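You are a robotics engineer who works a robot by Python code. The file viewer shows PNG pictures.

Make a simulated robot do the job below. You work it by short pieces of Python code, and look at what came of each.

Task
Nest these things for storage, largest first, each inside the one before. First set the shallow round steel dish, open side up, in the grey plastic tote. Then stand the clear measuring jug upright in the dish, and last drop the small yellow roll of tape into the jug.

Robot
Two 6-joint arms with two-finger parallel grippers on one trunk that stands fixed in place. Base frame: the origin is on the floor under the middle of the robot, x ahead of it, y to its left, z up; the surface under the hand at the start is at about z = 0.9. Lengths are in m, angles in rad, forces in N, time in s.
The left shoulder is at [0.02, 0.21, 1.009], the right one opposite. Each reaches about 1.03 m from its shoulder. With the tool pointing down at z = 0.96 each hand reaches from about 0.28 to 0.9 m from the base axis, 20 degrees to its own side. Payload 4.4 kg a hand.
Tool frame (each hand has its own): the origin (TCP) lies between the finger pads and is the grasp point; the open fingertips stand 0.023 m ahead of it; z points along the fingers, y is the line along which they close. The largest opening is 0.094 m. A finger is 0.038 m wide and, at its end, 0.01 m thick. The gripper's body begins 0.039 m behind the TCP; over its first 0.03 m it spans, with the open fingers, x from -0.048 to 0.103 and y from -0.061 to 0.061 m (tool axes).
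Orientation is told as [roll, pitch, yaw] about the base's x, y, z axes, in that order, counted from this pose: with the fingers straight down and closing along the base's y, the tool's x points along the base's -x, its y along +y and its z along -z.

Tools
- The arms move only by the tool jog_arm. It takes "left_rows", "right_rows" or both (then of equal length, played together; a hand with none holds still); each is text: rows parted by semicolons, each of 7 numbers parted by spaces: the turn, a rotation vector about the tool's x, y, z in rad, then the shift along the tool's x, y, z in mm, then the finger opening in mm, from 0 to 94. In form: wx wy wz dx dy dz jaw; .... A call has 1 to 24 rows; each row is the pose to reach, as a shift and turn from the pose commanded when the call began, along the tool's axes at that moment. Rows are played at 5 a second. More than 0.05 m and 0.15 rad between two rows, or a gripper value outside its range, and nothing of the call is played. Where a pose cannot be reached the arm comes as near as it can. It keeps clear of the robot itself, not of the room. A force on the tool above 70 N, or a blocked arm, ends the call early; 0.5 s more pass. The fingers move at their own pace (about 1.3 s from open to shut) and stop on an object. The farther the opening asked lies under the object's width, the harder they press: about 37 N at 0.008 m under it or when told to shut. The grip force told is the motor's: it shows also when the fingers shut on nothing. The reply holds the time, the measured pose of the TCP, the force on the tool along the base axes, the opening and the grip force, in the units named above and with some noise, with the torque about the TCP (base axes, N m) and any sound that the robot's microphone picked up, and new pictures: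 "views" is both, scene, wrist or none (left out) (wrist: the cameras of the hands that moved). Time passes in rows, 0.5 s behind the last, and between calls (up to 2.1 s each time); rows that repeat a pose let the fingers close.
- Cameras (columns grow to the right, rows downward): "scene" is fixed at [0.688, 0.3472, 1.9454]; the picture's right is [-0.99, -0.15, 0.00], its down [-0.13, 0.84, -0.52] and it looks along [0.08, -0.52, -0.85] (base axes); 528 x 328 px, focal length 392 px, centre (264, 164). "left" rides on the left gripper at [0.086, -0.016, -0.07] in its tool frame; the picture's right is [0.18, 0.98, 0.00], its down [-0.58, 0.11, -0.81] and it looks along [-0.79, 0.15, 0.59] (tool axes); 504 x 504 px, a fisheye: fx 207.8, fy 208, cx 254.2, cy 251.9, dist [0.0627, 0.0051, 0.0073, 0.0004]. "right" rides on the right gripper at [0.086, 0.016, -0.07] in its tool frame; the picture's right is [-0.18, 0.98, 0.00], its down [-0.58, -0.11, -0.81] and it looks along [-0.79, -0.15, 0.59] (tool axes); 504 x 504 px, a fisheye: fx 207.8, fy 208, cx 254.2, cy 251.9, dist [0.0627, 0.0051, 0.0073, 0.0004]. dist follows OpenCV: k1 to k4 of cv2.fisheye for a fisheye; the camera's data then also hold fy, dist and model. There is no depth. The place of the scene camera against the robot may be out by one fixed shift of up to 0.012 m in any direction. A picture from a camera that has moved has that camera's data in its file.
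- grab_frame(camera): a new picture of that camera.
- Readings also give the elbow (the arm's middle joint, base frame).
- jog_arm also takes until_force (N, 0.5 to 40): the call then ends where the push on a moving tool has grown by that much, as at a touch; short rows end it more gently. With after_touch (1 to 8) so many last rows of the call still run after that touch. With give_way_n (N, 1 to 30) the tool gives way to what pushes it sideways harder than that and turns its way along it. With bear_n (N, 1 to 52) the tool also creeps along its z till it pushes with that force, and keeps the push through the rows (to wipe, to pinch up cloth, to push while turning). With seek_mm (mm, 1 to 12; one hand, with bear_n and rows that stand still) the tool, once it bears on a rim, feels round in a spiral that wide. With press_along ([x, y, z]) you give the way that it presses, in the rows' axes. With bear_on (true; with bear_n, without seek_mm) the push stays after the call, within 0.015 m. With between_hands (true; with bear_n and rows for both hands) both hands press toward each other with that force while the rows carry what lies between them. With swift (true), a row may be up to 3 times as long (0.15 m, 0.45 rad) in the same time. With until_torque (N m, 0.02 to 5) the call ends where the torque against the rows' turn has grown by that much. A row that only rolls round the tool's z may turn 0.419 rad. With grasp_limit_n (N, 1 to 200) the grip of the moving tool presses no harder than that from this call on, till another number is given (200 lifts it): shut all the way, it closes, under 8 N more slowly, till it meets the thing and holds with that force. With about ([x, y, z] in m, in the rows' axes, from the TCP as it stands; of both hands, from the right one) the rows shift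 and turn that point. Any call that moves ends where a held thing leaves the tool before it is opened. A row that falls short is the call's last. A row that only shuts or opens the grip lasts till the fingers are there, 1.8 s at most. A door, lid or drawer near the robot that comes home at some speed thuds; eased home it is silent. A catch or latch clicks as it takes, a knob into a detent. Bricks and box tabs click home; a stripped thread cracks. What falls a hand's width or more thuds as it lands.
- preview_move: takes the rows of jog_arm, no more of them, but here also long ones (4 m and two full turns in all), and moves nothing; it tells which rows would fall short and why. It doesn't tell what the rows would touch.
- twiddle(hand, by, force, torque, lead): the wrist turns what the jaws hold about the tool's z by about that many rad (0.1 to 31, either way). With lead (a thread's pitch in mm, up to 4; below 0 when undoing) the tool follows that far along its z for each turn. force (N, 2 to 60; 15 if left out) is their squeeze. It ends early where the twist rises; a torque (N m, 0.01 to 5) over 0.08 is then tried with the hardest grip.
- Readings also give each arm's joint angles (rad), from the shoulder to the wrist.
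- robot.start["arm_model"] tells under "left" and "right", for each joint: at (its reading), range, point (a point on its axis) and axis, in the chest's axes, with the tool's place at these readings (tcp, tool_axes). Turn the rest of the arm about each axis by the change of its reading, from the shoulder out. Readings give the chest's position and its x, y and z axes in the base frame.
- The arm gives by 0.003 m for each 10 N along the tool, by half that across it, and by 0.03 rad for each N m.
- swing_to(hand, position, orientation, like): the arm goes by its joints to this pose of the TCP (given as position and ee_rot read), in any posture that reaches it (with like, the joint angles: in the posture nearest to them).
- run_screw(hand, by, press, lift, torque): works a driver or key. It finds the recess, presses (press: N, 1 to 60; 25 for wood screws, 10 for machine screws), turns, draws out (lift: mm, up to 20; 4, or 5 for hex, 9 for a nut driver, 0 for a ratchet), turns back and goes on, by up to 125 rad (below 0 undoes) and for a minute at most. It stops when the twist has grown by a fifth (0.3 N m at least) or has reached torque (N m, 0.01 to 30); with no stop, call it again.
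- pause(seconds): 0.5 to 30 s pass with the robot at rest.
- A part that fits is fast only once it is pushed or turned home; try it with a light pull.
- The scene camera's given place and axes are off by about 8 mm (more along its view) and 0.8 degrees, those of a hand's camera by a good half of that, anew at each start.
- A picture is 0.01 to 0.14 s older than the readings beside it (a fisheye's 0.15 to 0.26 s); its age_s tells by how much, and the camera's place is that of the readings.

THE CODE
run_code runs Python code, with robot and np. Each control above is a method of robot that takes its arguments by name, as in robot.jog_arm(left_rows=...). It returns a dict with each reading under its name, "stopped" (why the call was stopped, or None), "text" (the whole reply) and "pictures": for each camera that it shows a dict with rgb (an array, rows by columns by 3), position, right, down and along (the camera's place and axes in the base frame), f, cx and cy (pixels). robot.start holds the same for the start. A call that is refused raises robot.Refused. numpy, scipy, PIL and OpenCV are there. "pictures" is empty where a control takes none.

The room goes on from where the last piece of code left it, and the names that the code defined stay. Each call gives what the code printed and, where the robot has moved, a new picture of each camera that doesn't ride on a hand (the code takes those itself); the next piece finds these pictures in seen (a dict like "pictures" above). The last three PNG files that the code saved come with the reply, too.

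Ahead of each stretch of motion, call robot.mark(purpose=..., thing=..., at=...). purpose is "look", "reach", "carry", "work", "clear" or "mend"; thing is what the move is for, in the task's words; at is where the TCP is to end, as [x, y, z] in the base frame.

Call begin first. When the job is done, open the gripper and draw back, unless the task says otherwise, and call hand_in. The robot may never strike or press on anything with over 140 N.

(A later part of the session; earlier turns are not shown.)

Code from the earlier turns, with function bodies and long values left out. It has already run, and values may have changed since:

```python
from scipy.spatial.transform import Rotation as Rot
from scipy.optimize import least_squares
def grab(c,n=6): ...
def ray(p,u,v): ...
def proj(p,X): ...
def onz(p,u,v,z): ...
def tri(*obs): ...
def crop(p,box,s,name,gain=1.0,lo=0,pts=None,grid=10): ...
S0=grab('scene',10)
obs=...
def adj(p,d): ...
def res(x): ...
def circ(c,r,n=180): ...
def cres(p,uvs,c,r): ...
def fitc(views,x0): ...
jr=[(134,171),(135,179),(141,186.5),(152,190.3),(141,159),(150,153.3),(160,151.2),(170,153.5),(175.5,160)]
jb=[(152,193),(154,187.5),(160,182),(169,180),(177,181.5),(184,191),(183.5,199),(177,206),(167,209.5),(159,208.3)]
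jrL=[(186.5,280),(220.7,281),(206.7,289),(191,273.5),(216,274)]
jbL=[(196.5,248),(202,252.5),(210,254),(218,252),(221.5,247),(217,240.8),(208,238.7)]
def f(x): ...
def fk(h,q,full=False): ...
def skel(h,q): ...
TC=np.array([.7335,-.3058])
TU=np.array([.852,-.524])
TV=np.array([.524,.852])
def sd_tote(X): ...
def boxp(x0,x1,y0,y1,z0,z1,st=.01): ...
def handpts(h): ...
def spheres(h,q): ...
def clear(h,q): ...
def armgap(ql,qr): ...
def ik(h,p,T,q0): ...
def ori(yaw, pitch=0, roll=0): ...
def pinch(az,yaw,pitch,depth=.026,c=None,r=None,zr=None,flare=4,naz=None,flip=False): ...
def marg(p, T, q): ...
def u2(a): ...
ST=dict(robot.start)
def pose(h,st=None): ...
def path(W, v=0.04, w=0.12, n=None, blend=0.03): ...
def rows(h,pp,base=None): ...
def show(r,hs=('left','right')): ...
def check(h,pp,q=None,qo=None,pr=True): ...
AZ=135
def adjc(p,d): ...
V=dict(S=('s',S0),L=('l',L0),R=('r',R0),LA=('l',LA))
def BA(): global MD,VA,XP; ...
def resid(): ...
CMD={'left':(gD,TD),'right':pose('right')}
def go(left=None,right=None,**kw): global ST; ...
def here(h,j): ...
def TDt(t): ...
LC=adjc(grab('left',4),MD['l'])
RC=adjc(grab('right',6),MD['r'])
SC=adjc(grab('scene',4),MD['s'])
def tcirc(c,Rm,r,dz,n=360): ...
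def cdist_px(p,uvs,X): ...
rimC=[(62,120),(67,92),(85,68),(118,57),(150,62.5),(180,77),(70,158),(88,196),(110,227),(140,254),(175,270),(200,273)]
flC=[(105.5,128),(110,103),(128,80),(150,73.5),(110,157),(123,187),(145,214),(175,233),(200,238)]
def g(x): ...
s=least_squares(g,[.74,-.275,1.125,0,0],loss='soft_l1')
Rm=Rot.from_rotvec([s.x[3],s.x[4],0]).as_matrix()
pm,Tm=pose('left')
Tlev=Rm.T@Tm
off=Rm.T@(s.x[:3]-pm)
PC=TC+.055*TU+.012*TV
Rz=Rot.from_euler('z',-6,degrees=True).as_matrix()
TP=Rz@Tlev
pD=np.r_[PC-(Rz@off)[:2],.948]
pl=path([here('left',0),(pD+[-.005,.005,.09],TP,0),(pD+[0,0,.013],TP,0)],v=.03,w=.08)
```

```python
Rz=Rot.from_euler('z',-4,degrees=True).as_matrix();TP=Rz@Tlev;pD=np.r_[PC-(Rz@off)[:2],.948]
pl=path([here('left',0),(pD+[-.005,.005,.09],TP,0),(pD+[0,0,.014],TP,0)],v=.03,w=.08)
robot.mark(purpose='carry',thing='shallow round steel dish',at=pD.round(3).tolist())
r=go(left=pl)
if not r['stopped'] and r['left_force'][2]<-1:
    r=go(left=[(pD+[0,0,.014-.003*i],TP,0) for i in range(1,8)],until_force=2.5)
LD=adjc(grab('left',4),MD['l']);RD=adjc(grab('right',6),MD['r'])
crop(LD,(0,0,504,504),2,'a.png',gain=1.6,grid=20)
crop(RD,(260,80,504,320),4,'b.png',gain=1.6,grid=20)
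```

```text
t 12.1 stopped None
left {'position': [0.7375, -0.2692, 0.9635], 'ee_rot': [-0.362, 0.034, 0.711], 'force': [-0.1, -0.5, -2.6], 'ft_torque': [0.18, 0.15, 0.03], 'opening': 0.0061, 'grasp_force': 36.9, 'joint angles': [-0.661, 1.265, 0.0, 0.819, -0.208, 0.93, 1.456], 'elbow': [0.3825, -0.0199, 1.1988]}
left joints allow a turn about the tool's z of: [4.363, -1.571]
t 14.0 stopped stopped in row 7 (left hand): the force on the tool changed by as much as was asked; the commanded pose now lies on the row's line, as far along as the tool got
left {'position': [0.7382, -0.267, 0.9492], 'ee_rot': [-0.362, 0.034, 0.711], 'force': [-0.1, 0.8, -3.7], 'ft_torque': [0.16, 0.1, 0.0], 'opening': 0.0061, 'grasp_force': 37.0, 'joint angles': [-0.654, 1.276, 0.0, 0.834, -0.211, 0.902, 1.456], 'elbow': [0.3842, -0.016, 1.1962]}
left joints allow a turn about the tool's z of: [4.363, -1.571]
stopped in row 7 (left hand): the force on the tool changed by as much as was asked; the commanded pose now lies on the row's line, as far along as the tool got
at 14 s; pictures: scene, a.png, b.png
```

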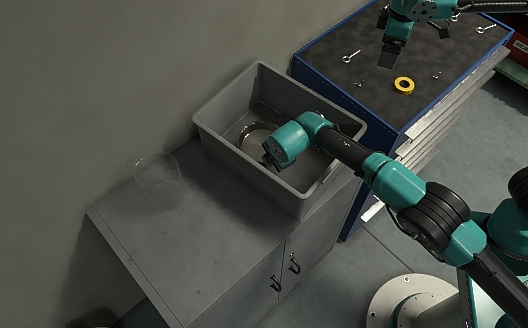

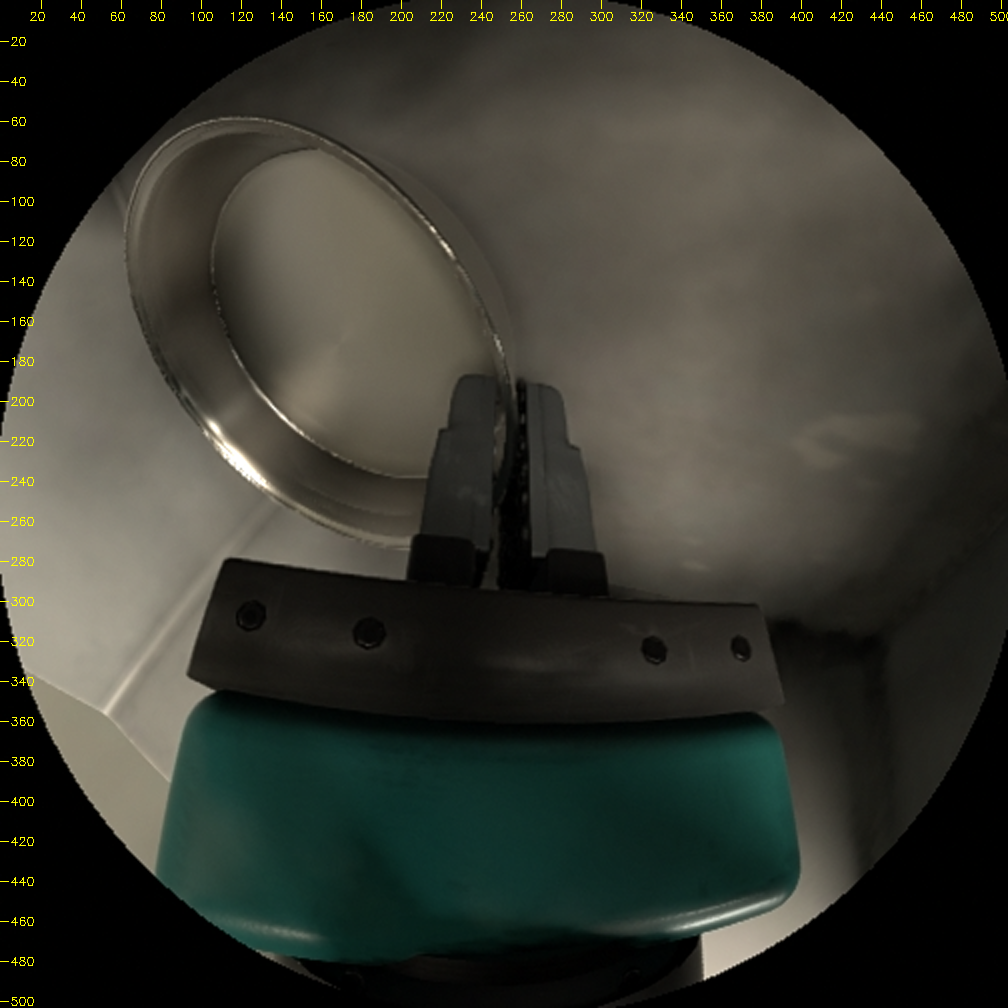

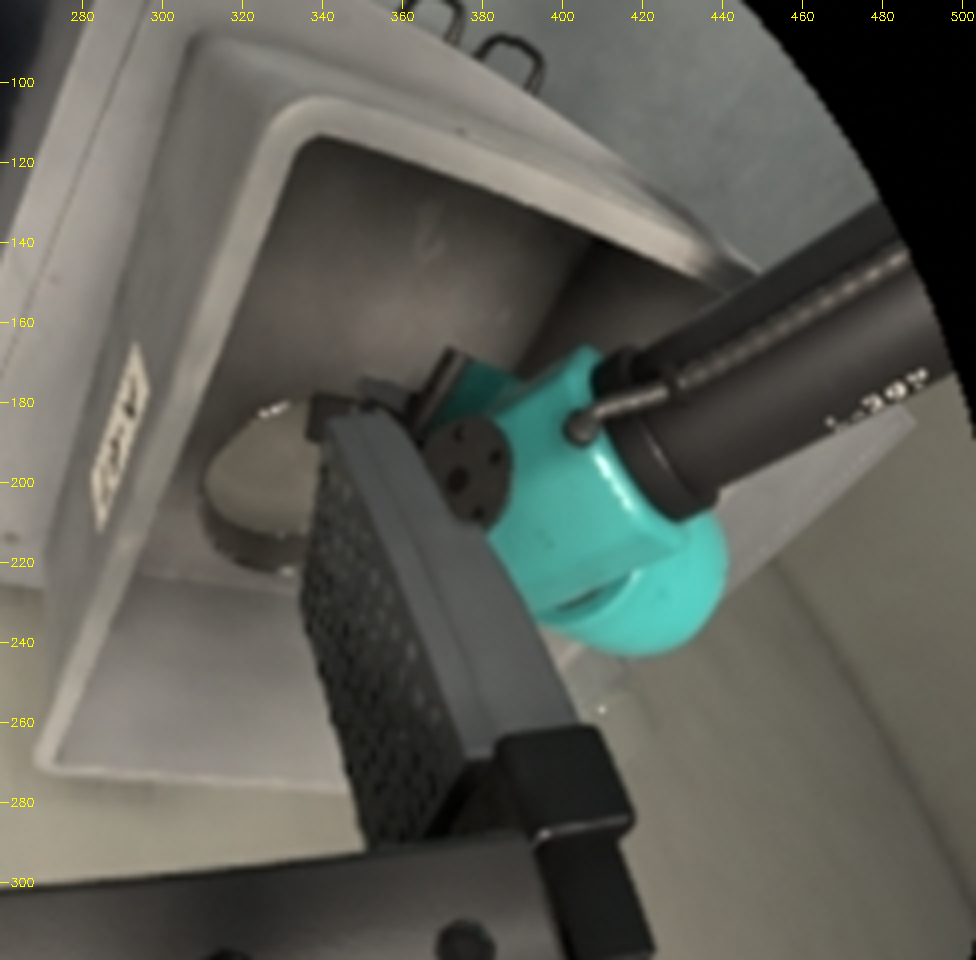

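```python
p0,Tc=CMD['left']
TK=ori(-50,30);pK=np.array([.82,.17,1.16])
pl=[(p0+[0,0,-.002],Tc,0),(p0+[0,0,-.002],Tc,26)]+path([(p0+[0,0,-.002],Tc,26),(p0+[-.012,.012,.06],Tc,26),(np.array([.70,-.21,1.17]),Tc,26),(pK,TK,26)],v=.04,w=.135)
print(len(pl));Q=check('left',pl)
pv=robot.preview_move(left_rows=rows('left',pl,CMD['left']))['text'];print(pv)
if 'every row' in pv and min(min(clear('left',q)) for q in Q)>.015:
    robot.mark(purpose='clear',thing='shallow round steel dish',at=pK.tolist())
    r=go(left=pl)
    LE0=grab('left',10);RE0=grab('right',10);SE0=grab('scene',10)
    LE=adjc(LE0,MD['l']);RE=adjc(RE0,MD['r']);SE=adjc(SE0,MD['s'])
    crop(LE,(0,0,504,504),2,'a.png',gain=1.6,grid=20)
    crop(RE,(260,80,504,320),4,'b.png',gain=1.6,grid=20)
```

```text
22
[ 0.738 -0.267  0.947] [-0.65  1.28  0.84 -0.21  0.9   1.46] e0 tote [23. 26.] arms 203
[ 0.738 -0.267  0.947] [-0.65  1.28  0.84 -0.21  0.9   1.46] e0 tote [23. 26.] arms 203
[ 0.736 -0.265  0.957] [-0.66  1.26  0.85 -0.21  0.91  1.46] e0 tote [30. 26.] arms 197
[ 0.731 -0.26   0.985] [-0.67  1.22  0.87 -0.21  0.93  1.46] e0 tote [41. 26.] arms 181
[ 0.724 -0.251  1.023] [-0.68  1.16  0.89 -0.2   0.97  1.46] e0 tote [51. 28.] arms 161
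[ 0.718 -0.241  1.06 ] [-0.68  1.11  0.9  -0.2   1.01  1.46] e0 tote [72. 33.] arms 144
[ 0.712 -0.23   1.098] [-0.69  1.06  0.89 -0.19  1.07  1.46] e0 tote [100.  44.] arms 134
[ 0.706 -0.22   1.135] [-0.7   1.02  0.87 -0.19  1.13  1.45] e0 tote [132.  72.] arms 132
[ 0.703 -0.205  1.165] [-0.7   0.99  0.85 -0.19  1.18  1.42] e0 tote [157.  99.] arms 140
[ 0.711 -0.176  1.169] [-0.67  0.95  0.91 -0.19  1.15  1.27] e0 tote [155. 102.] arms 164
[ 0.721 -0.145  1.168] [-0.63  0.91  0.96 -0.2   1.11  1.11] e0 tote [153.  98.] arms 193
[ 0.731 -0.113  1.167] [-0.59  0.88  1.   -0.2   1.08  0.94] e0 tote [153. 100.] arms 221
[ 0.74  -0.082  1.167] [-0.55  0.85  1.03 -0.19  1.06  0.77] e0 tote [158. 111.] arms 250
[ 0.75  -0.05   1.166] [-0.51  0.83  1.05 -0.19  1.04  0.59] e0 tote [168. 109.] arms 280
[ 0.76  -0.019  1.165] [-0.47  0.81  1.05 -0.17  1.03  0.41] e0 tote [182. 115.] arms 311
[0.77  0.013 1.164] [-0.42  0.8   1.05 -0.15  1.03  0.23] e0 tote [199. 130.] arms 342
[0.78  0.044 1.163] [-0.38  0.79  1.03 -0.13  1.03  0.04] e0 tote [220. 159.] arms 374
[0.79  0.076 1.162] [-0.34  0.79  1.01 -0.1   1.04 -0.16] e0 tote [243. 183.] arms 388
[0.8   0.107 1.162] [-0.29  0.79  0.97 -0.07  1.06 -0.35] e0 tote [268. 210.] arms 392
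[0.81  0.139 1.161] [-0.24  0.8   0.91 -0.03  1.1  -0.54] e0 tote [295. 241.] arms 396
[0.818 0.162 1.16 ] [-0.21  0.82  0.86 -0.01  1.13 -0.69] e0 tote [316. 264.] arms 399
[0.82 0.17 1.16] [-0.2   0.82  0.84 -0.    1.14 -0.73] e0 tote [323. 270.] arms 400
every row is in reach
t 18.9 stopped None
left {'position': [0.8202, 0.168, 1.1633], 'ee_rot': [0.0, -0.526, -0.876], 'force': [-0.9, 1.0, 0.4], 'ft_torque': [0.01, 0.02, 0.01], 'opening': 0.0261, 'grasp_force': 0.0, 'joint angles': [-0.201, 0.829, 0.0, 0.822, 0.0, 1.155, -0.733], 'elbow': [0.3836, 0.2388, 1.303]}
left joints allow a turn about the tool's z of: [2.269, -3.665]
at 19 s; pictures: scene, a.png, b.png
```

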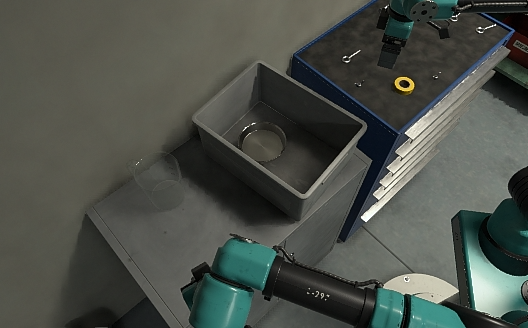

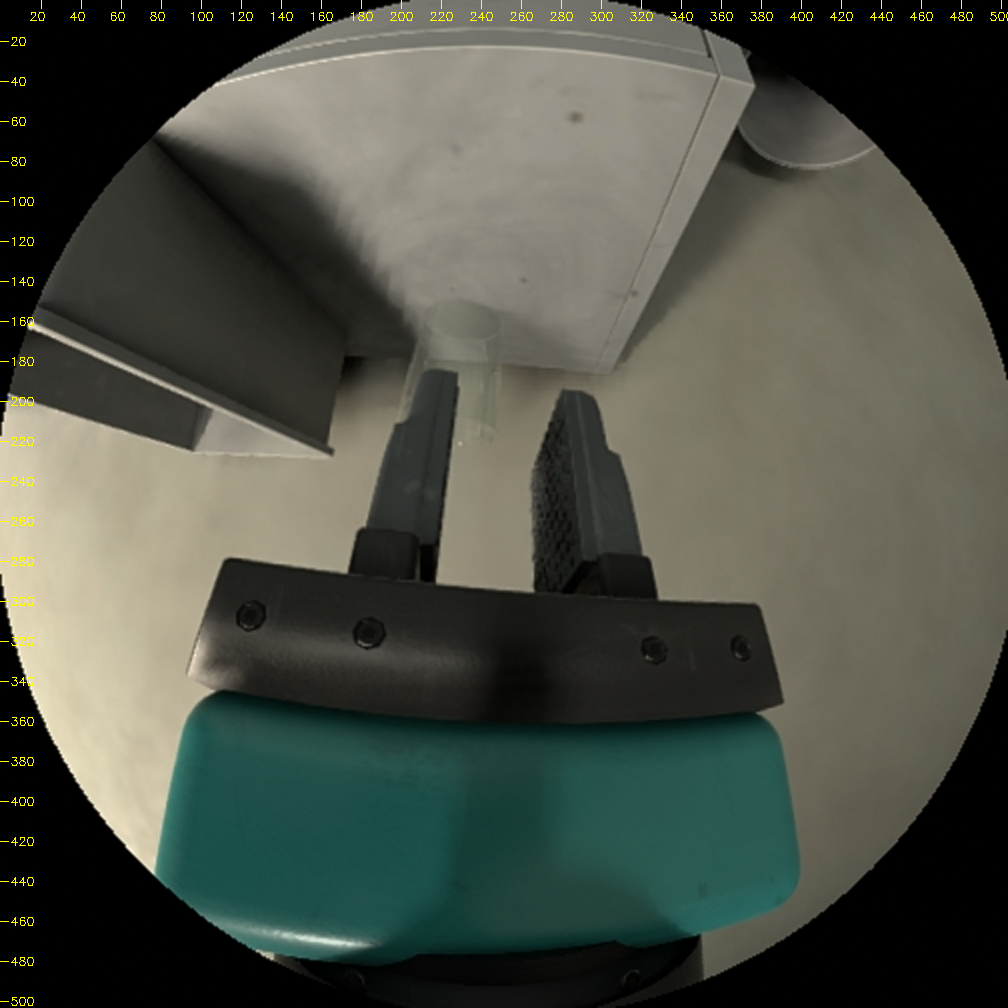

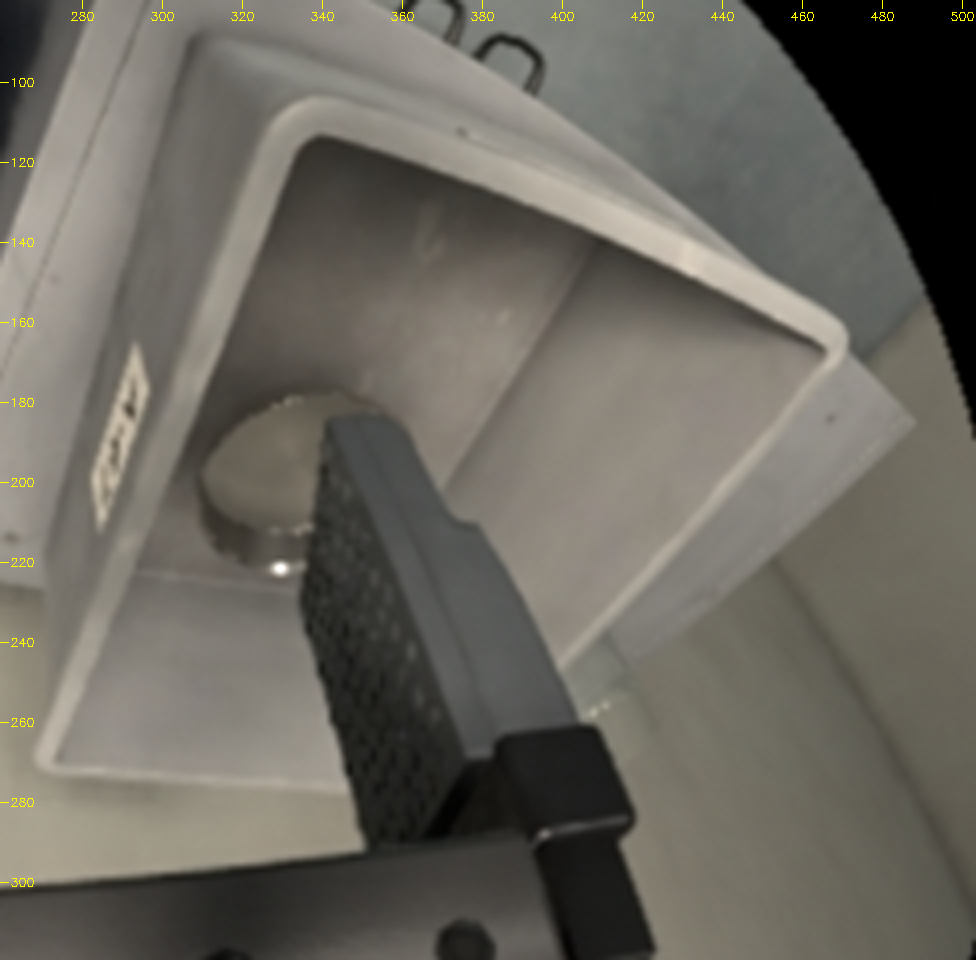

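```python
crop(LE,(180,120,330,240),8,'a.png',gain=3,lo=40)
crop(SE,(230,110,300,175),13,'b.png',gain=2.2)
crop(SE,(100,190,240,310),7,'c.png',gain=3,lo=30)
```

```text
at 19 s; pictures: a.png, b.png, c.png
```

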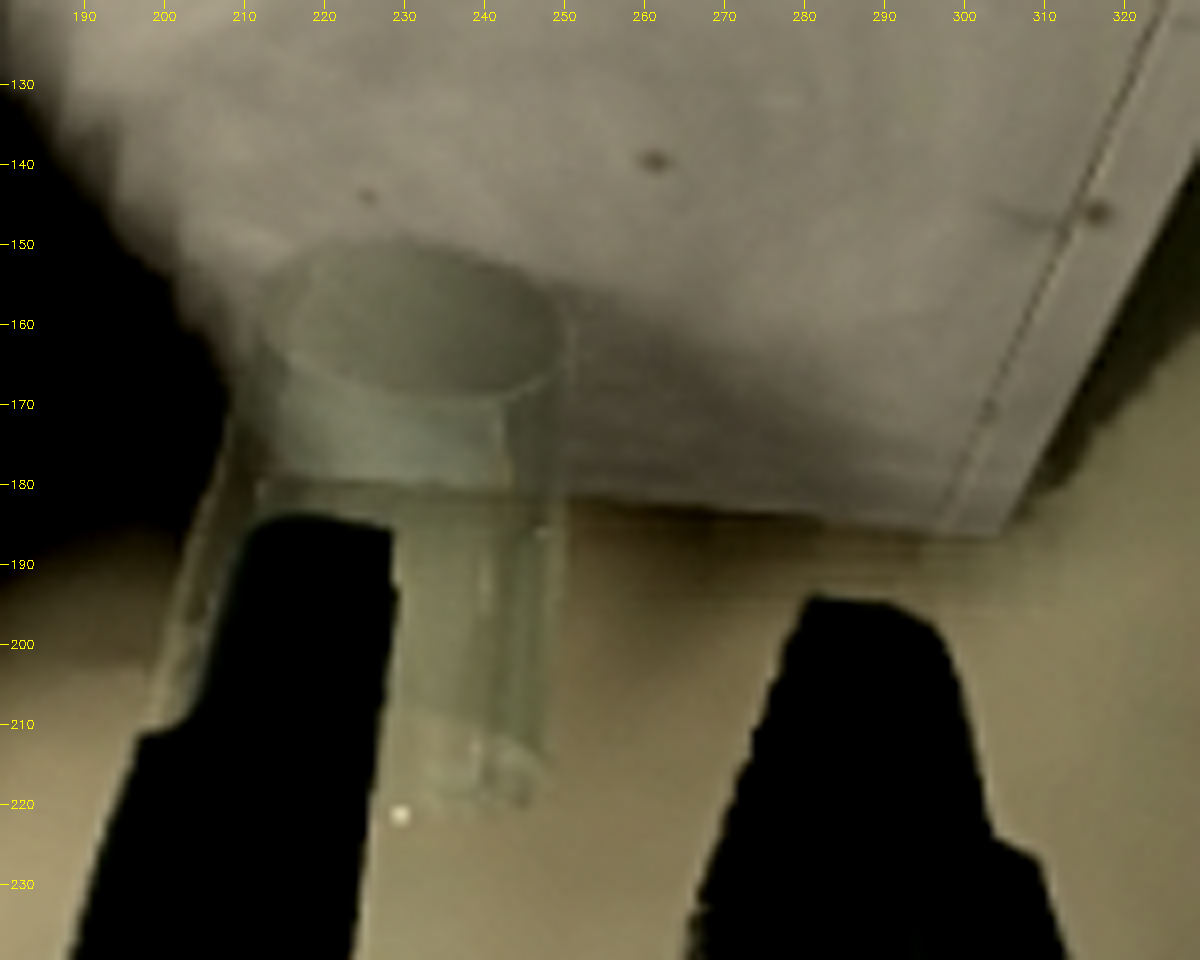

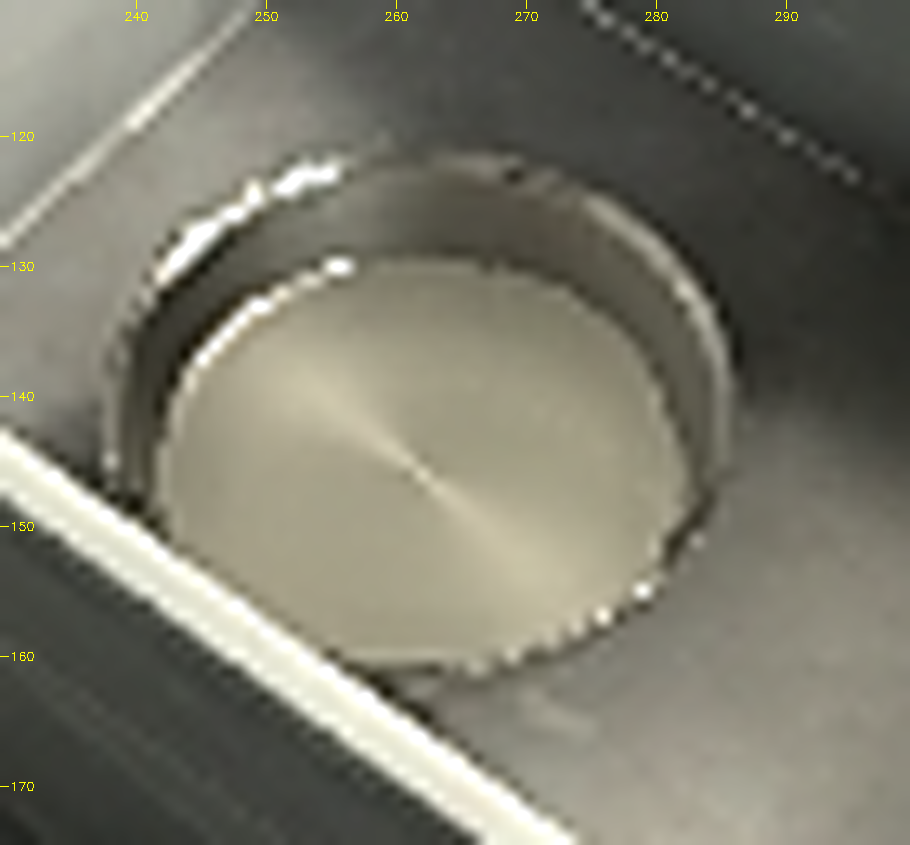

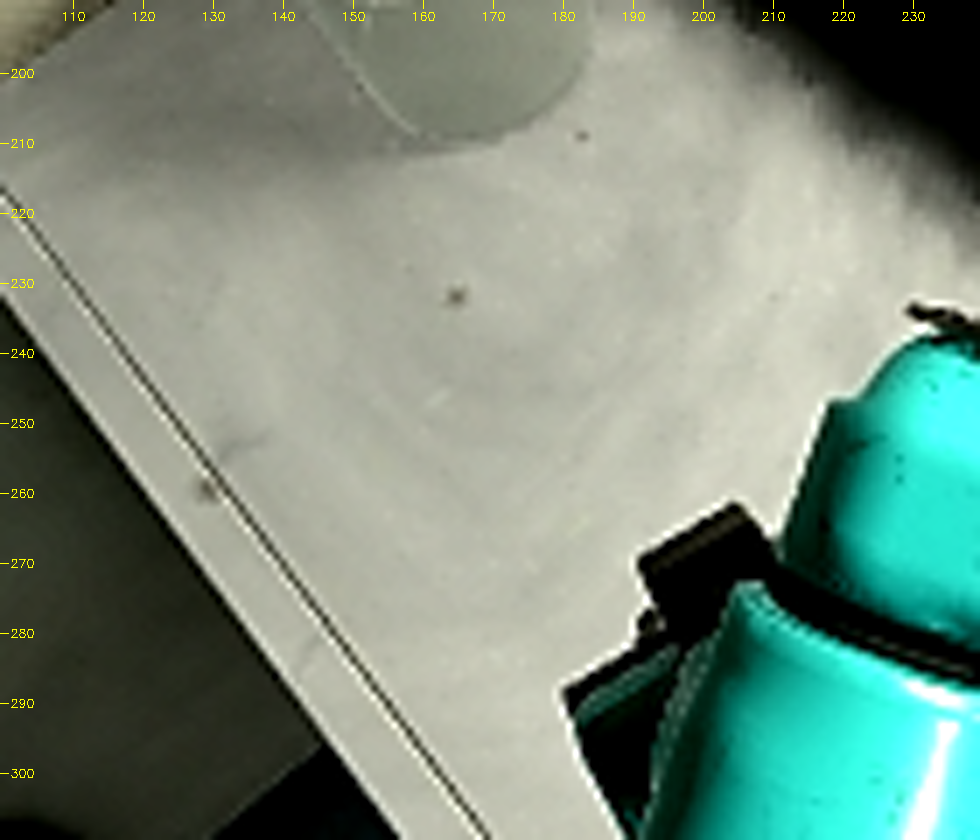

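```python
V['LE']=('l',LE0);V['RE']=('r',RE0)
obs['spot']['LE']=(261.2,139.6);obs['spot2']['LE']=(225.4,143.9);obs['spot3']['LE']=(316.6,146.2);obs['spot3']['S']=(129.2,259.2);obs['cab2']['LE']=(304.3,186.5)
obs['cab3']=dict(LE=(377,42.5),LA=(258,232),RE=(488.5,185),R=(477,167))
obs['spot4']=dict(LE=(287.3,58.3),RE=(467.1,183.8))
obs['tA']['RE']=(273,270);obs['tB']['RE']=(337.5,113.7);obs['tC']['RE']=(466.3,167.5)
BA();resid()
jbE=[(211.5,158),(214,164),(222,168.3),(235,170),(246,167.3),(250.8,161),(246,154.5),(230,149.3),(219,150.8)]
jrE=[(229.6,221.3),(247.3,215.5),(235,209.3),(243,211.5),(197.5,210)]
def f(x):
    cx,cy,zt,rt,rb,zb=x;b=np.array([cx,cy,zb]);t=np.array([cx,cy,zt])
    return np.r_[cres(VA['S'],jr,t,rt),cres(VA['S'],jb,b,rb),cres(VA['L'],jbL,b,rb),cdist_px(VA['L'],jrL,circ(t,rt))*.5,cres(VA['LE'],jbE,b,rb),cdist_px(VA['LE'],jrE,circ(t,rt))]
s=least_squares(f,[1.03,-.125,1.045,.058,.048,.905]);J=s.x;print('jug',J.round(4),s.fun.round(1))
print('spout',[onz(VA['S'],*uv,J[2]).round(4) for uv in[(178.8,181),(173,183.7),(166,186.8),(160,189),(152,190.3)]])
print('dish in tote',onz(VA['S'],262,146,.920),fitc([(VA['S'],[(237.2,142),(242,129),(254,122),(266,121.3),(278,126),(286,140),(283.5,151),(276,157.8),(265,161.5)]),(VA['RE'],[(308.5,200),(313,216),(329.5,222.5),(315,187),(332,178.5),(345,178)])],[.78,-.32,.95,.075]))
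CMD['left']=pose('left');CMD['right']=pose('right')
for az,naz,r_ in[(140,128,.060),(140,115,.060),(137,120,.059)]:
  for yaw,pitch in[(15,56),(18,58),(15,60),(20,60),(22,58)]:
    p,T,mm=pinch(az,yaw,pitch,depth=.028,naz=naz,r=r_);q,e=ik('right',p,T,[-.2,1.2,0,.7,-.3,.6,0])
    print(az,naz,yaw,pitch,'mis',round(mm),p.round(3),'y',T[:,1].round(2),round(marg(p,T,q),3),np.round(clear('right',q),3),q.round(2))
```

```text
[[ 0.0033  0.0018 -0.0019 -0.0142  0.0055  0.0084]
 [ 0.0025  0.0015  0.001  -0.0027  0.0036 -0.0045]
 [ 0.     -0.0013  0.0028  0.0011 -0.0008 -0.0026]] 1.3397730236401426
dish [0.8973 0.0906 0.9147]
spot [ 1.0165 -0.0076  0.9016]
spot2 [ 0.9838 -0.0843  0.9   ]
tA [ 0.8249 -0.5186  1.077 ]
tB [ 0.5081 -0.3219  1.081 ]
tC [ 0.649  -0.0911  1.0811]
fA [ 0.8183 -0.5073  0.9129]
cab1 [ 0.4412 -0.3296  0.9003]
mark [ 0.7458 -0.2679  0.9064]
mark2 [ 0.6512 -0.2185  0.9067]
cab2 [ 1.2617 -0.0375  0.9005]
cab3 [0.9198 0.2513 0.8981]
blue [ 0.7275 -0.6847  0.965 ]
jugb [ 1.0391 -0.1232  0.9002]
spot3 [1.0911 0.0822 0.9016]
spot4 [0.8882 0.1404 0.8991]
dish {'S': [0.1, -0.2], 'L': [0.2, -0.0], 'R': [-0.1, -0.2], 'LA': [-0.0, 0.1]}
spot {'S': [-0.0, 0.2], 'L': [-0.1, -0.1], 'R': [0.1, 0.1], 'LA': [0.1, -0.2], 'LE': [0.2, 0.5]}
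spot2 {'S': [0.2, 0.0], 'L': [-0.1, -0.1], 'LE': [0.2, 0.1]}
tA {'S': [0.0, 0.0], 'L': [0.0, 0.7], 'R': [-0.2, 0.1], 'RE': [0.1, -0.5]}
tB {'S': [0.3, -0.0], 'L': [0.1, 0.0], 'R': [0.1, 0.0], 'RE': [-0.1, 0.1]}
tC {'S': [0.1, 0.1], 'R': [0.0, 0.0], 'RE': [-0.1, 0.1]}
fA {'S': [0.0, -0.1], 'L': [0.1, -0.0]}
cab1 {'L': [-0.1, -0.3], 'R': [0.1, 0.2]}
mark {'S': [0.1, 0.1], 'R': [-0.0, 0.1]}
mark2 {'S': [-0.4, -0.3], 'R': [0.1, -0.3]}
cab2 {'S': [-0.0, -0.4], 'L': [0.9, 0.2], 'LE': [-0.2, -0.3]}
cab3 {'LE': [-0.0, -0.0], 'LA': [-0.0, 0.0], 'RE': [0.1, 0.0], 'R': [-0.2, -0.0]}
blue {'S': [-0.0, 0.2], 'L': [-0.1, -0.1], 'R': [-0.0, 0.2]}
jugb {'S': [0.0, -0.1], 'L': [0.1, -0.0]}
spot3 {'LA': [-0.0, 0.1], 'L': [-0.1, -0.1], 'S': [-0.2, 0.4], 'LE': [-0.3, -0.0]}
spot4 {'LE': [0.0, 0.0], 'RE': [0.0, -0.0]}
jug [ 1.0377 -0.1232  1.047   0.059   0.0492  0.9032] [ 0.2  0.1  0.1  0.3 -0.2 -0.1  0.2  0.2 -1.1 -0.3  0.3  0.5 -0.2 -0.3
 -0.6  0.2 -0.1 -0.1  0.1 -0.1 -0.2 -0.6 -1.2 -0.4  0.3 -0.3 -0.3  0.1
 -0.1 -0.   1.1 -0.   1.1  0.8  0.2 -0.4  0.5  0.6  0.3 -0.3  0.2 -0.6
 -0.4  0.2  0.6]
spout [array([ 0.9714, -0.0996,  1.047 ]), array([ 0.9843, -0.0897,  1.047 ]), array([ 0.9999, -0.0784,  1.047 ]), array([ 1.0135, -0.07  ,  1.047 ]), array([ 1.0328, -0.0635,  1.047 ])]
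dish in tote [ 0.78477247 -0.32077512  0.92      ] (array([ 0.7863, -0.3245,  0.9441,  0.0757]), np.float64(0.98))
140 128 15 56 mis 17 [ 0.99  -0.083  1.047] y [-0.4   0.88 -0.24] 0.005 [0.036 0.043] [-0.23  1.27  0.    0.48 -0.38  0.5  -0.25]
140 128 18 58 mis 15 [ 0.99  -0.083  1.047] y [-0.42  0.88 -0.21] 0.006 [0.031 0.043] [-0.23  1.26  0.    0.49 -0.26  0.47 -0.34]
140 128 15 60 mis 18 [ 0.991 -0.083  1.046] y [-0.38  0.9  -0.23] 0.013 [0.032 0.047] [-0.23  1.22  0.    0.63 -0.47  0.34 -0.13]
140 128 20 60 mis 13 [ 0.991 -0.083  1.047] y [-0.44  0.88 -0.19] 0.007 [0.023 0.043] [-0.22  1.26  0.    0.49 -0.17  0.44 -0.42]
140 128 22 58 mis 11 [ 0.991 -0.083  1.047] y [-0.47  0.87 -0.18] 0.002 [0.026 0.04 ] [-0.22  1.31  0.    0.34 -0.1   0.57 -0.5 ]
140 115 15 56 mis 6 [ 0.99  -0.084  1.047] y [-0.34  0.93 -0.13] 0.004 [0.035 0.051] [-0.23  1.28  0.    0.47 -0.37  0.51 -0.12]
140 115 18 58 mis 4 [ 0.991 -0.084  1.047] y [-0.37  0.92 -0.11] 0.005 [0.031 0.049] [-0.23  1.27  0.    0.47 -0.26  0.48 -0.22]
140 115 15 60 mis 7 [ 0.992 -0.083  1.047] y [-0.33  0.94 -0.13] 0.012 [0.032 0.053] [-0.23  1.23  0.    0.62 -0.46  0.34 -0.02]
140 115 20 60 mis 2 [ 0.992 -0.084  1.047] y [-0.39  0.92 -0.09] 0.006 [0.023 0.048] [-0.22  1.26  0.    0.48 -0.17  0.45 -0.31]
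140 115 22 58 mis 0 [ 0.991 -0.084  1.047] y [-0.42  0.91 -0.07] 0.001 [0.026 0.045] [-0.22  1.32  0.    0.32 -0.1   0.59 -0.38]
137 120 15 56 mis 10 [ 0.993 -0.082  1.047] y [-0.36  0.92 -0.17] 0.001 [0.024 0.051] [-0.24  1.32  0.    0.36 -0.34  0.57 -0.21]
137 120 18 58 mis 8 [ 0.994 -0.082  1.047] y [-0.39  0.91 -0.14] 0.002 [0.028 0.05 ] [-0.23  1.3   0.    0.39 -0.24  0.52 -0.29]
137 120 15 60 mis 11 [ 0.994 -0.081  1.047] y [-0.35  0.92 -0.17] 0.009 [0.033 0.054] [-0.23  1.25  0.    0.57 -0.43  0.37 -0.1 ]
137 120 20 60 mis 7 [ 0.994 -0.082  1.047] y [-0.41  0.9  -0.13] 0.004 [0.025 0.049] [-0.22  1.29  0.    0.41 -0.16  0.48 -0.36]
137 120 22 58 mis 5 [ 0.994 -0.082  1.047] y [-0.44  0.89 -0.11] -0.002 [0.013 0.045] [-0.22  1.37  0.    0.22 -0.09  0.64 -0.43]
at 19 s; pictures: none, as the robot has not moved
```

```python
def jug_r(a,spout=True):
    d=np.abs((a-160.5+180)%360-180);r0=J[3]
    if not spout: return r0+0*a
    return np.where(d<35,np.minimum(r0/np.cos(np.radians(35-d)),.0705),r0)
def jug_pts(spout=True,zs=(0,)):
    a=np.arange(0,360,2.);o=[]
    for dz in zs:
        k=max(0,1-dz/.035);r=J[3]-dz*.068+(jug_r(a,spout)-J[3])*k
        o.append(np.c_[J[0]+r*np.cos(np.radians(a)),J[1]+r*np.sin(np.radians(a)),np.full(len(a),J[2]-dz)])
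    return np.concatenate(o)
def fing_gap(p,T,jaw,X):
    Y=(X-p)@T;o=[]
    for sg in(1,-1):
        c=np.array([0,sg*(jaw/2+.006),-.008]);h=np.array([.019,.006,.031]);d=np.abs(Y-c)-h
        o.append((np.linalg.norm(np.maximum(d,0),axis=1)+np.minimum(d.max(1),0)).min())
    d=np.abs(Y-[0,0,-.07])-[.03,.061,.031];o.append((np.linalg.norm(np.maximum(d,0),axis=1)+np.minimum(d.max(1),0)).min())
    return (np.array(o)*1000).round(1)
Z=np.arange(0,.04,.003)
for az,r_ in[(134,.058),(138,.059),(142,.060)]:
  for yaw,pitch in[(17,56),(16,60),(19,58)]:
   for depth in(.02,.024):
    p,T,mm=pinch(az,yaw,pitch,depth=depth,naz=122,r=r_);q,e=ik('right',p,T,[-.2,1.2,0,.7,-.3,.6,0])
    print(az,yaw,pitch,depth,p.round(3),'marg',round(marg(p,T,q),3),np.round(clear('right',q),3),*[fing_gap(p,T,j,jug_pts(sp,Z)) for j in(.03,) for sp in(True,False)])
gJ,TJ,_=pinch(139,18,59,depth=.022,naz=122,r=.059)
pre=gJ+np.r_[-.035*u2(18),.04]
pr=path([here('right',94),(np.array([.89,-.13,1.215]),TJ,32),(pre+[-.012,-.004,.03],TJ,32),(pre,TJ,32)])
Q=check('right',pr)
print(robot.preview_move(right_rows=rows('right',pr+[(gJ,TJ,32)],CMD['right']))['text'])
```

```text
134 17 56 0.02 [ 0.994 -0.08   1.055] marg -0.003 [0.02  0.049] [10.9  7.3 19.5] [10.9  1.2 19.5]
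134 17 56 0.024 [ 0.995 -0.08   1.051] marg -0.003 [0.017 0.049] [10.6  4.6 16.1] [10.6 -0.6 16.1]
134 16 60 0.02 [ 0.994 -0.08   1.055] marg 0.007 [0.038 0.053] [10.3  5.4 17.8] [10.3 -0.1 17.9]
134 16 60 0.024 [ 0.996 -0.08   1.051] marg 0.006 [0.034 0.054] [ 9.8  2.7 14.5] [ 9.8 -1.9 14.5]
134 19 58 0.02 [ 0.994 -0.081  1.055] marg -0.0 [0.018 0.049] [11.2  6.3 16.9] [11.2  0.8 16.9]
134 19 58 0.024 [ 0.995 -0.08   1.051] marg -0.001 [0.015 0.049] [10.8  3.8 13.3] [10.8 -0.9 13.3]
138 17 56 0.02 [ 0.99  -0.082  1.055] marg 0.001 [0.032 0.046] [10.9  5.1 22.6] [10.9 -0.3 22.6]
138 17 56 0.024 [ 0.991 -0.082  1.051] marg 0.001 [0.026 0.047] [10.6  2.5 19.4] [10.6 -2.  19.4]
138 16 60 0.02 [ 0.99  -0.082  1.055] marg 0.011 [0.036 0.049] [10.3  3.3 21.3] [10.3 -1.2 21.3]
138 16 60 0.024 [ 0.992 -0.082  1.051] marg 0.01 [0.033 0.05 ] [ 9.8  0.7 18. ] [ 9.8 -3.  18. ]
138 19 58 0.02 [ 0.99  -0.083  1.055] marg 0.004 [0.036 0.045] [11.2  4.4 20.1] [11.2 -0.2 20.1]
138 19 58 0.024 [ 0.992 -0.083  1.051] marg 0.003 [0.034 0.046] [10.8  1.7 16.8] [10.8 -1.9 16.8]
142 17 56 0.02 [ 0.987 -0.085  1.055] marg 0.005 [0.043 0.042] [10.6  2.9 25.9] [10.6 -1.2 25.9]
142 17 56 0.024 [ 0.988 -0.085  1.051] marg 0.005 [0.04  0.043] [10.3  0.2 22.8] [10.3 -3.  22.8]
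142 16 60 0.02 [ 0.987 -0.085  1.055] marg 0.015 [0.034 0.045] [10.   1.5 24.8] [10.  -1.9 24.8]
142 16 60 0.024 [ 0.989 -0.085  1.051] marg 0.014 [0.031 0.046] [ 9.5 -1.1 21.4] [ 9.5 -3.7 21.4]
142 19 58 0.02 [ 0.987 -0.085  1.055] marg 0.007 [0.034 0.041] [10.9  2.1 23.6] [10.9 -1.5 23.6]
142 19 58 0.024 [ 0.988 -0.085  1.051] marg 0.007 [0.031 0.042] [10.5 -0.1 20.3] [10.5 -3.3 20.3]
[ 0.487 -0.415  1.278] [-0.06  0.09  1.58 -0.36  1.47  0.3 ] e0 tote [279. 236.] arms 399
[ 0.51  -0.399  1.275] [-0.08  0.12  1.58 -0.36  1.4   0.29] e0 tote [271. 230.] arms 397
[ 0.541 -0.377  1.27 ] [-0.12  0.15  1.57 -0.38  1.31  0.29] e0 tote [262. 222.] arms 395
[ 0.573 -0.355  1.265] [-0.15  0.19  1.56 -0.39  1.21  0.28] e0 tote [254. 212.] arms 393
[ 0.604 -0.333  1.26 ] [-0.17  0.23  1.55 -0.41  1.12  0.27] e0 tote [248. 195.] arms 390
[ 0.635 -0.311  1.255] [-0.19  0.28  1.53 -0.43  1.02  0.26] e0 tote [244. 181.] arms 373
[ 0.666 -0.289  1.25 ] [-0.21  0.32  1.51 -0.45  0.93  0.24] e0 tote [241. 166.] arms 349
[ 0.697 -0.267  1.245] [-0.22  0.37  1.48 -0.47  0.83  0.23] e0 tote [235. 152.] arms 326
[ 0.728 -0.245  1.24 ] [-0.23  0.43  1.45 -0.49  0.74  0.21] e0 tote [229. 140.] arms 304
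[ 0.759 -0.223  1.236] [-0.24  0.48  1.41 -0.51  0.65  0.18] e0 tote [222. 132.] arms 283
[ 0.79  -0.201  1.231] [-0.25  0.54  1.36 -0.52  0.57  0.15] e0 tote [201. 129.] arms 262
[ 0.821 -0.179  1.226] [-0.26  0.61  1.29 -0.52  0.49  0.11] e0 tote [183. 104.] arms 240
[ 0.852 -0.157  1.221] [-0.26  0.68  1.21 -0.5   0.43  0.04] e0 tote [167.  79.] arms 220
[ 0.882 -0.136  1.214] [-0.27  0.76  1.1  -0.45  0.38 -0.06] e0 tote [153.  63.] arms 202
[ 0.904 -0.122  1.191] [-0.26  0.84  1.04 -0.43  0.35 -0.09] e0 tote [128.  42.] arms 192
[ 0.923 -0.111  1.159] [-0.25  0.91  0.98 -0.43  0.33 -0.09] e0 tote [100.  21.] arms 175
[ 0.942 -0.1    1.127] [-0.25  0.98  0.91 -0.42  0.32 -0.1 ] e0 tote [77.  8.] arms 161
[ 0.953 -0.095  1.102] [-0.24  1.04  0.86 -0.41  0.31 -0.12] e0 tote [62. 17.] arms 157
[ 0.957 -0.094  1.093] [-0.24  1.05  0.85 -0.41  0.31 -0.12] e0 tote [57. 19.] arms 157
every row is in reach
at 19 s; pictures: scene
```

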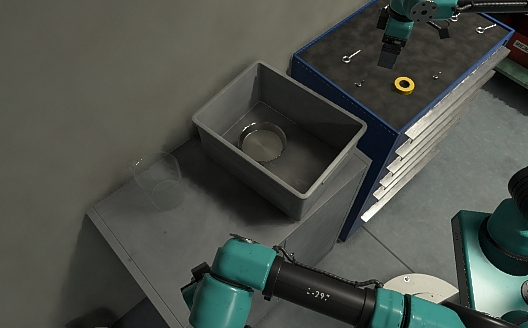

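```python
gJ,TJ,_=pinch(137,17,60,depth=.022,naz=118,r=.061)
print(gJ,TJ[:,1],[fing_gap(gJ,TJ,.028,jug_pts(sp,Z)) for sp in(True,False)])
pre=gJ+np.r_[-.012*u2(17),.038]
pr=path([here('right',94),(np.array([.91,-.105,1.215]),TJ,28),(pre+[-.012,.004,.04],TJ,28),(pre,TJ,28)])
Q=check('right',pr+[(gJ,TJ,28)])
pv=robot.preview_move(right_rows=rows('right',pr+[(gJ,TJ,28)],CMD['right']))['text'];print(pv)
if 'every row' in pv and min(min(clear('right',q)) for q in Q)>.022:
    robot.mark(purpose='reach',thing='clear measuring jug',at=gJ.round(3).tolist())
    r=go(right=pr,left=[here('left',80)]*len(pr))
    LF0=grab('left',10);RF0=grab('right',10);SF0=grab('scene',10)
    LF=adjc(LF0,MD['l']);RF=adjc(RF0,MD['r']);SF=adjc(SF0,MD['s'])
    JP=np.r_[jug_pts()[::3],circ([J[0],J[1],J[5]],J[4],40)]
    crop(RF,(0,0,504,504),2,'a.png',gain=1.8,grid=20,pts=JP)
    crop(LF,(130,130,280,290),7,'b.png',gain=2.5,lo=20,pts=JP)
```

```text
[ 0.99066363 -0.08054467  1.05272239] [-0.36377861  0.92151976 -0.13589135] [array([11.2,  1.2, 19. ]), array([11.2, -3. , 19. ])]
[ 0.487 -0.415  1.278] [-0.06  0.09  1.58 -0.36  1.47  0.3 ] e0 tote [279. 236.] arms 399
[ 0.51  -0.398  1.275] [-0.09  0.12  1.58 -0.36  1.41  0.3 ] e0 tote [271. 230.] arms 397
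[ 0.54  -0.376  1.27 ] [-0.12  0.16  1.57 -0.38  1.32  0.3 ] e0 tote [262. 223.] arms 395
[ 0.571 -0.354  1.266] [-0.15  0.19  1.56 -0.39  1.23  0.3 ] e0 tote [256. 215.] arms 393
[ 0.601 -0.331  1.261] [-0.18  0.23  1.54 -0.41  1.14  0.3 ] e0 tote [250. 198.] arms 390
[ 0.632 -0.309  1.257] [-0.2   0.28  1.53 -0.43  1.05  0.29] e0 tote [247. 185.] arms 371
[ 0.662 -0.287  1.252] [-0.22  0.32  1.5  -0.45  0.96  0.29] e0 tote [243. 171.] arms 346
[ 0.693 -0.264  1.248] [-0.23  0.37  1.48 -0.48  0.87  0.28] e0 tote [237. 157.] arms 323
[ 0.723 -0.242  1.243] [-0.24  0.43  1.44 -0.5   0.79  0.27] e0 tote [232. 145.] arms 300
[ 0.753 -0.22   1.238] [-0.26  0.48  1.4  -0.52  0.7   0.26] e0 tote [225. 136.] arms 278
[ 0.784 -0.197  1.234] [-0.26  0.54  1.35 -0.55  0.62  0.24] e0 tote [206. 130.] arms 256
[ 0.814 -0.175  1.229] [-0.27  0.61  1.29 -0.56  0.55  0.22] e0 tote [189. 110.] arms 233
[ 0.845 -0.153  1.225] [-0.28  0.68  1.22 -0.56  0.48  0.18] e0 tote [174.  88.] arms 212
[ 0.875 -0.13   1.22 ] [-0.28  0.75  1.12 -0.55  0.43  0.12] e0 tote [163.  74.] arms 192
[ 0.905 -0.109  1.213] [-0.29  0.84  1.   -0.5   0.39  0.03] e0 tote [152.  66.] arms 174
[ 0.928 -0.097  1.189] [-0.28  0.92  0.9  -0.46  0.38 -0.02] e0 tote [131.  53.] arms 165
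[ 0.949 -0.088  1.158] [-0.27  1.01  0.8  -0.43  0.39 -0.05] e0 tote [110.  40.] arms 148
[ 0.967 -0.082  1.126] [-0.26  1.1   0.69 -0.39  0.41 -0.1 ] e0 tote [92. 40.] arms 140
[ 0.976 -0.083  1.1  ] [-0.25  1.14  0.65 -0.37  0.4  -0.13] e0 tote [70. 42.] arms 144
[ 0.979 -0.084  1.091] [-0.24  1.16  0.64 -0.36  0.39 -0.14] e0 tote [61. 43.] arms 147
[ 0.991 -0.081  1.053] [-0.23  1.24  0.56 -0.33  0.39 -0.17] e0 tote [34. 52.] arms 155
every row is in reach
t 23.4 stopped None
left {'position': [0.8209, 0.1678, 1.1617], 'ee_rot': [0.0, -0.526, -0.875], 'force': [0.1, 0.2, -0.9], 'ft_torque': [0.0, 0.02, 0.01], 'opening': 0.0797, 'grasp_force': 0.0, 'joint angles': [-0.201, 0.829, 0.0, 0.824, 0.0, 1.154, -0.733], 'elbow': [0.3836, 0.2388, 1.303]}
right {'position': [0.98, -0.084, 1.0931], 'ee_rot': [-0.256, -1.025, 0.596], 'force': [0.9, -0.2, -0.5], 'ft_torque': [0.02, -0.01, 0.05], 'opening': 0.0293, 'grasp_force': 0.1, 'joint angles': [-0.246, 1.166, 0.0, 0.613, -0.349, 0.414, -0.145], 'elbow': [0.4513, -0.1611, 1.1858]}
left joints allow a turn about the tool's z of: [2.269, -3.665]
right joints allow a turn about the tool's z of: [3.142, -2.793]
at 23 s; pictures: scene, a.png, b.png
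```

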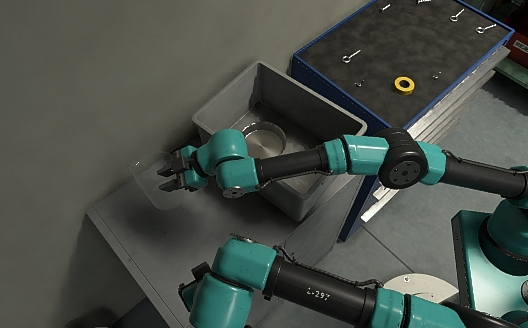

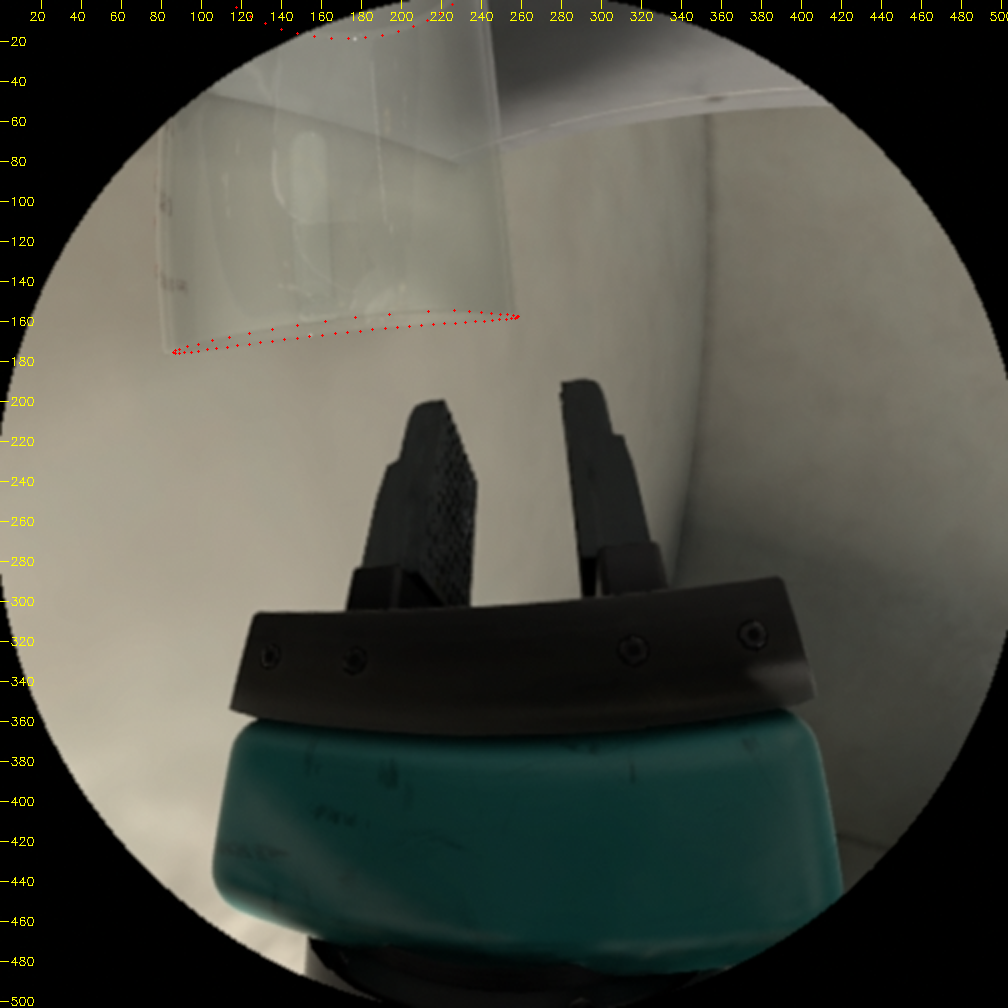

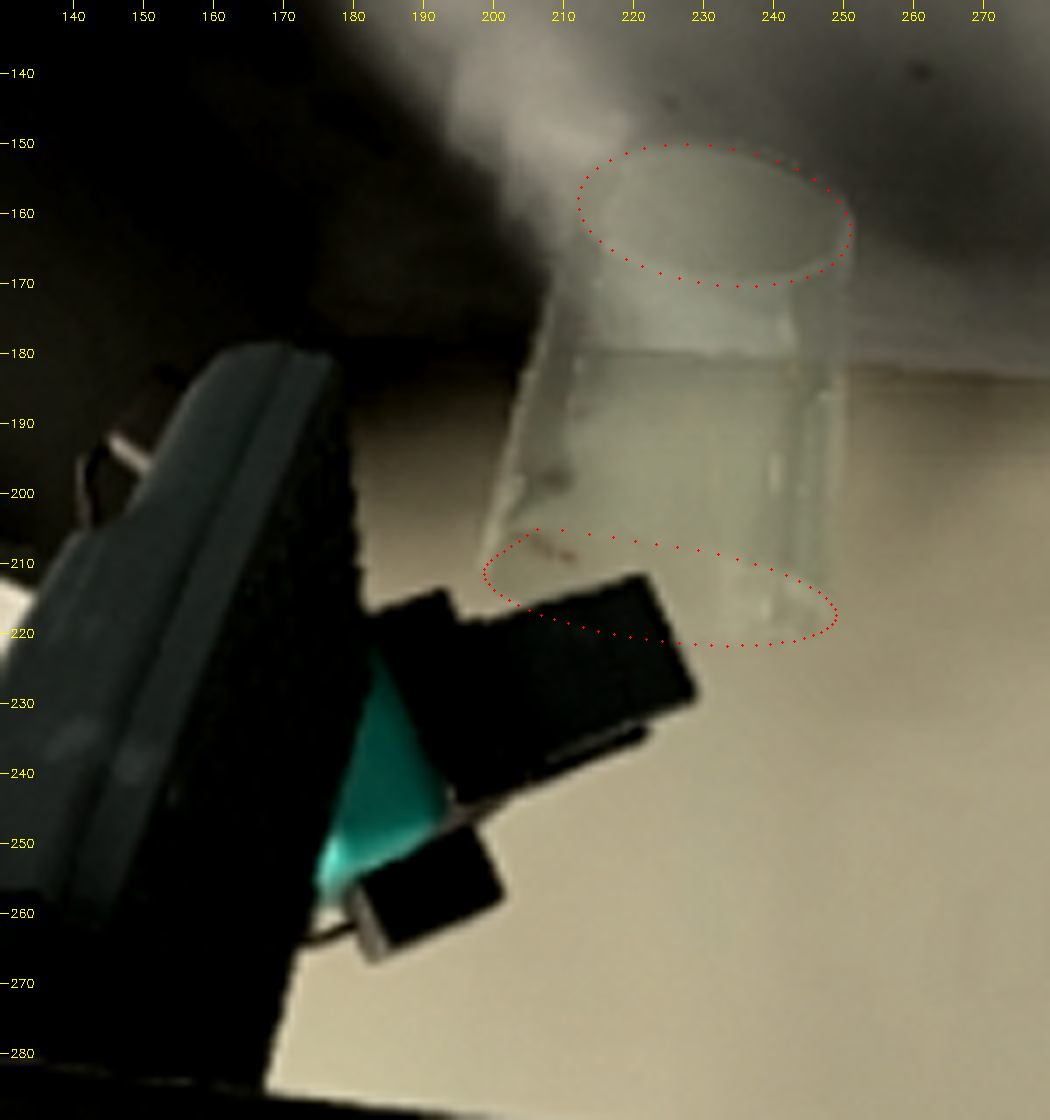

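```python
pm,Tm=pose('right')
FT=np.array([pm+Tm@np.array([x,y,.023]) for x in(-.019,.019) for y in(-.0246,-.0146,.0146,.0246)])
crop(RF,(60,0,330,220),4,'a.png',gain=4,lo=50,grid=20)
crop(LF,(180,190,260,250),12,'b.png',gain=2.5,lo=5,pts=np.r_[JP,FT])
crop(SF,(120,135,220,215),10,'c.png',gain=2.5,lo=10,pts=np.r_[JP,FT])
print(proj(RF,FT).round(1),proj(RF,XP['spot3']),proj(RF,XP['cab2']))
```

```text
[[222.6 240.6]
 [236.6 238.9]
 [279.7 233.8]
 [294.8 232.1]
 [202.7 198.2]
 [219.7 195.1]
 [273.  187. ]
 [291.9 184.6]] [[356.16443425  50.83632968]] [[231.48044908  82.58653045]]
at 23 s; pictures: a.png, b.png, c.png
```

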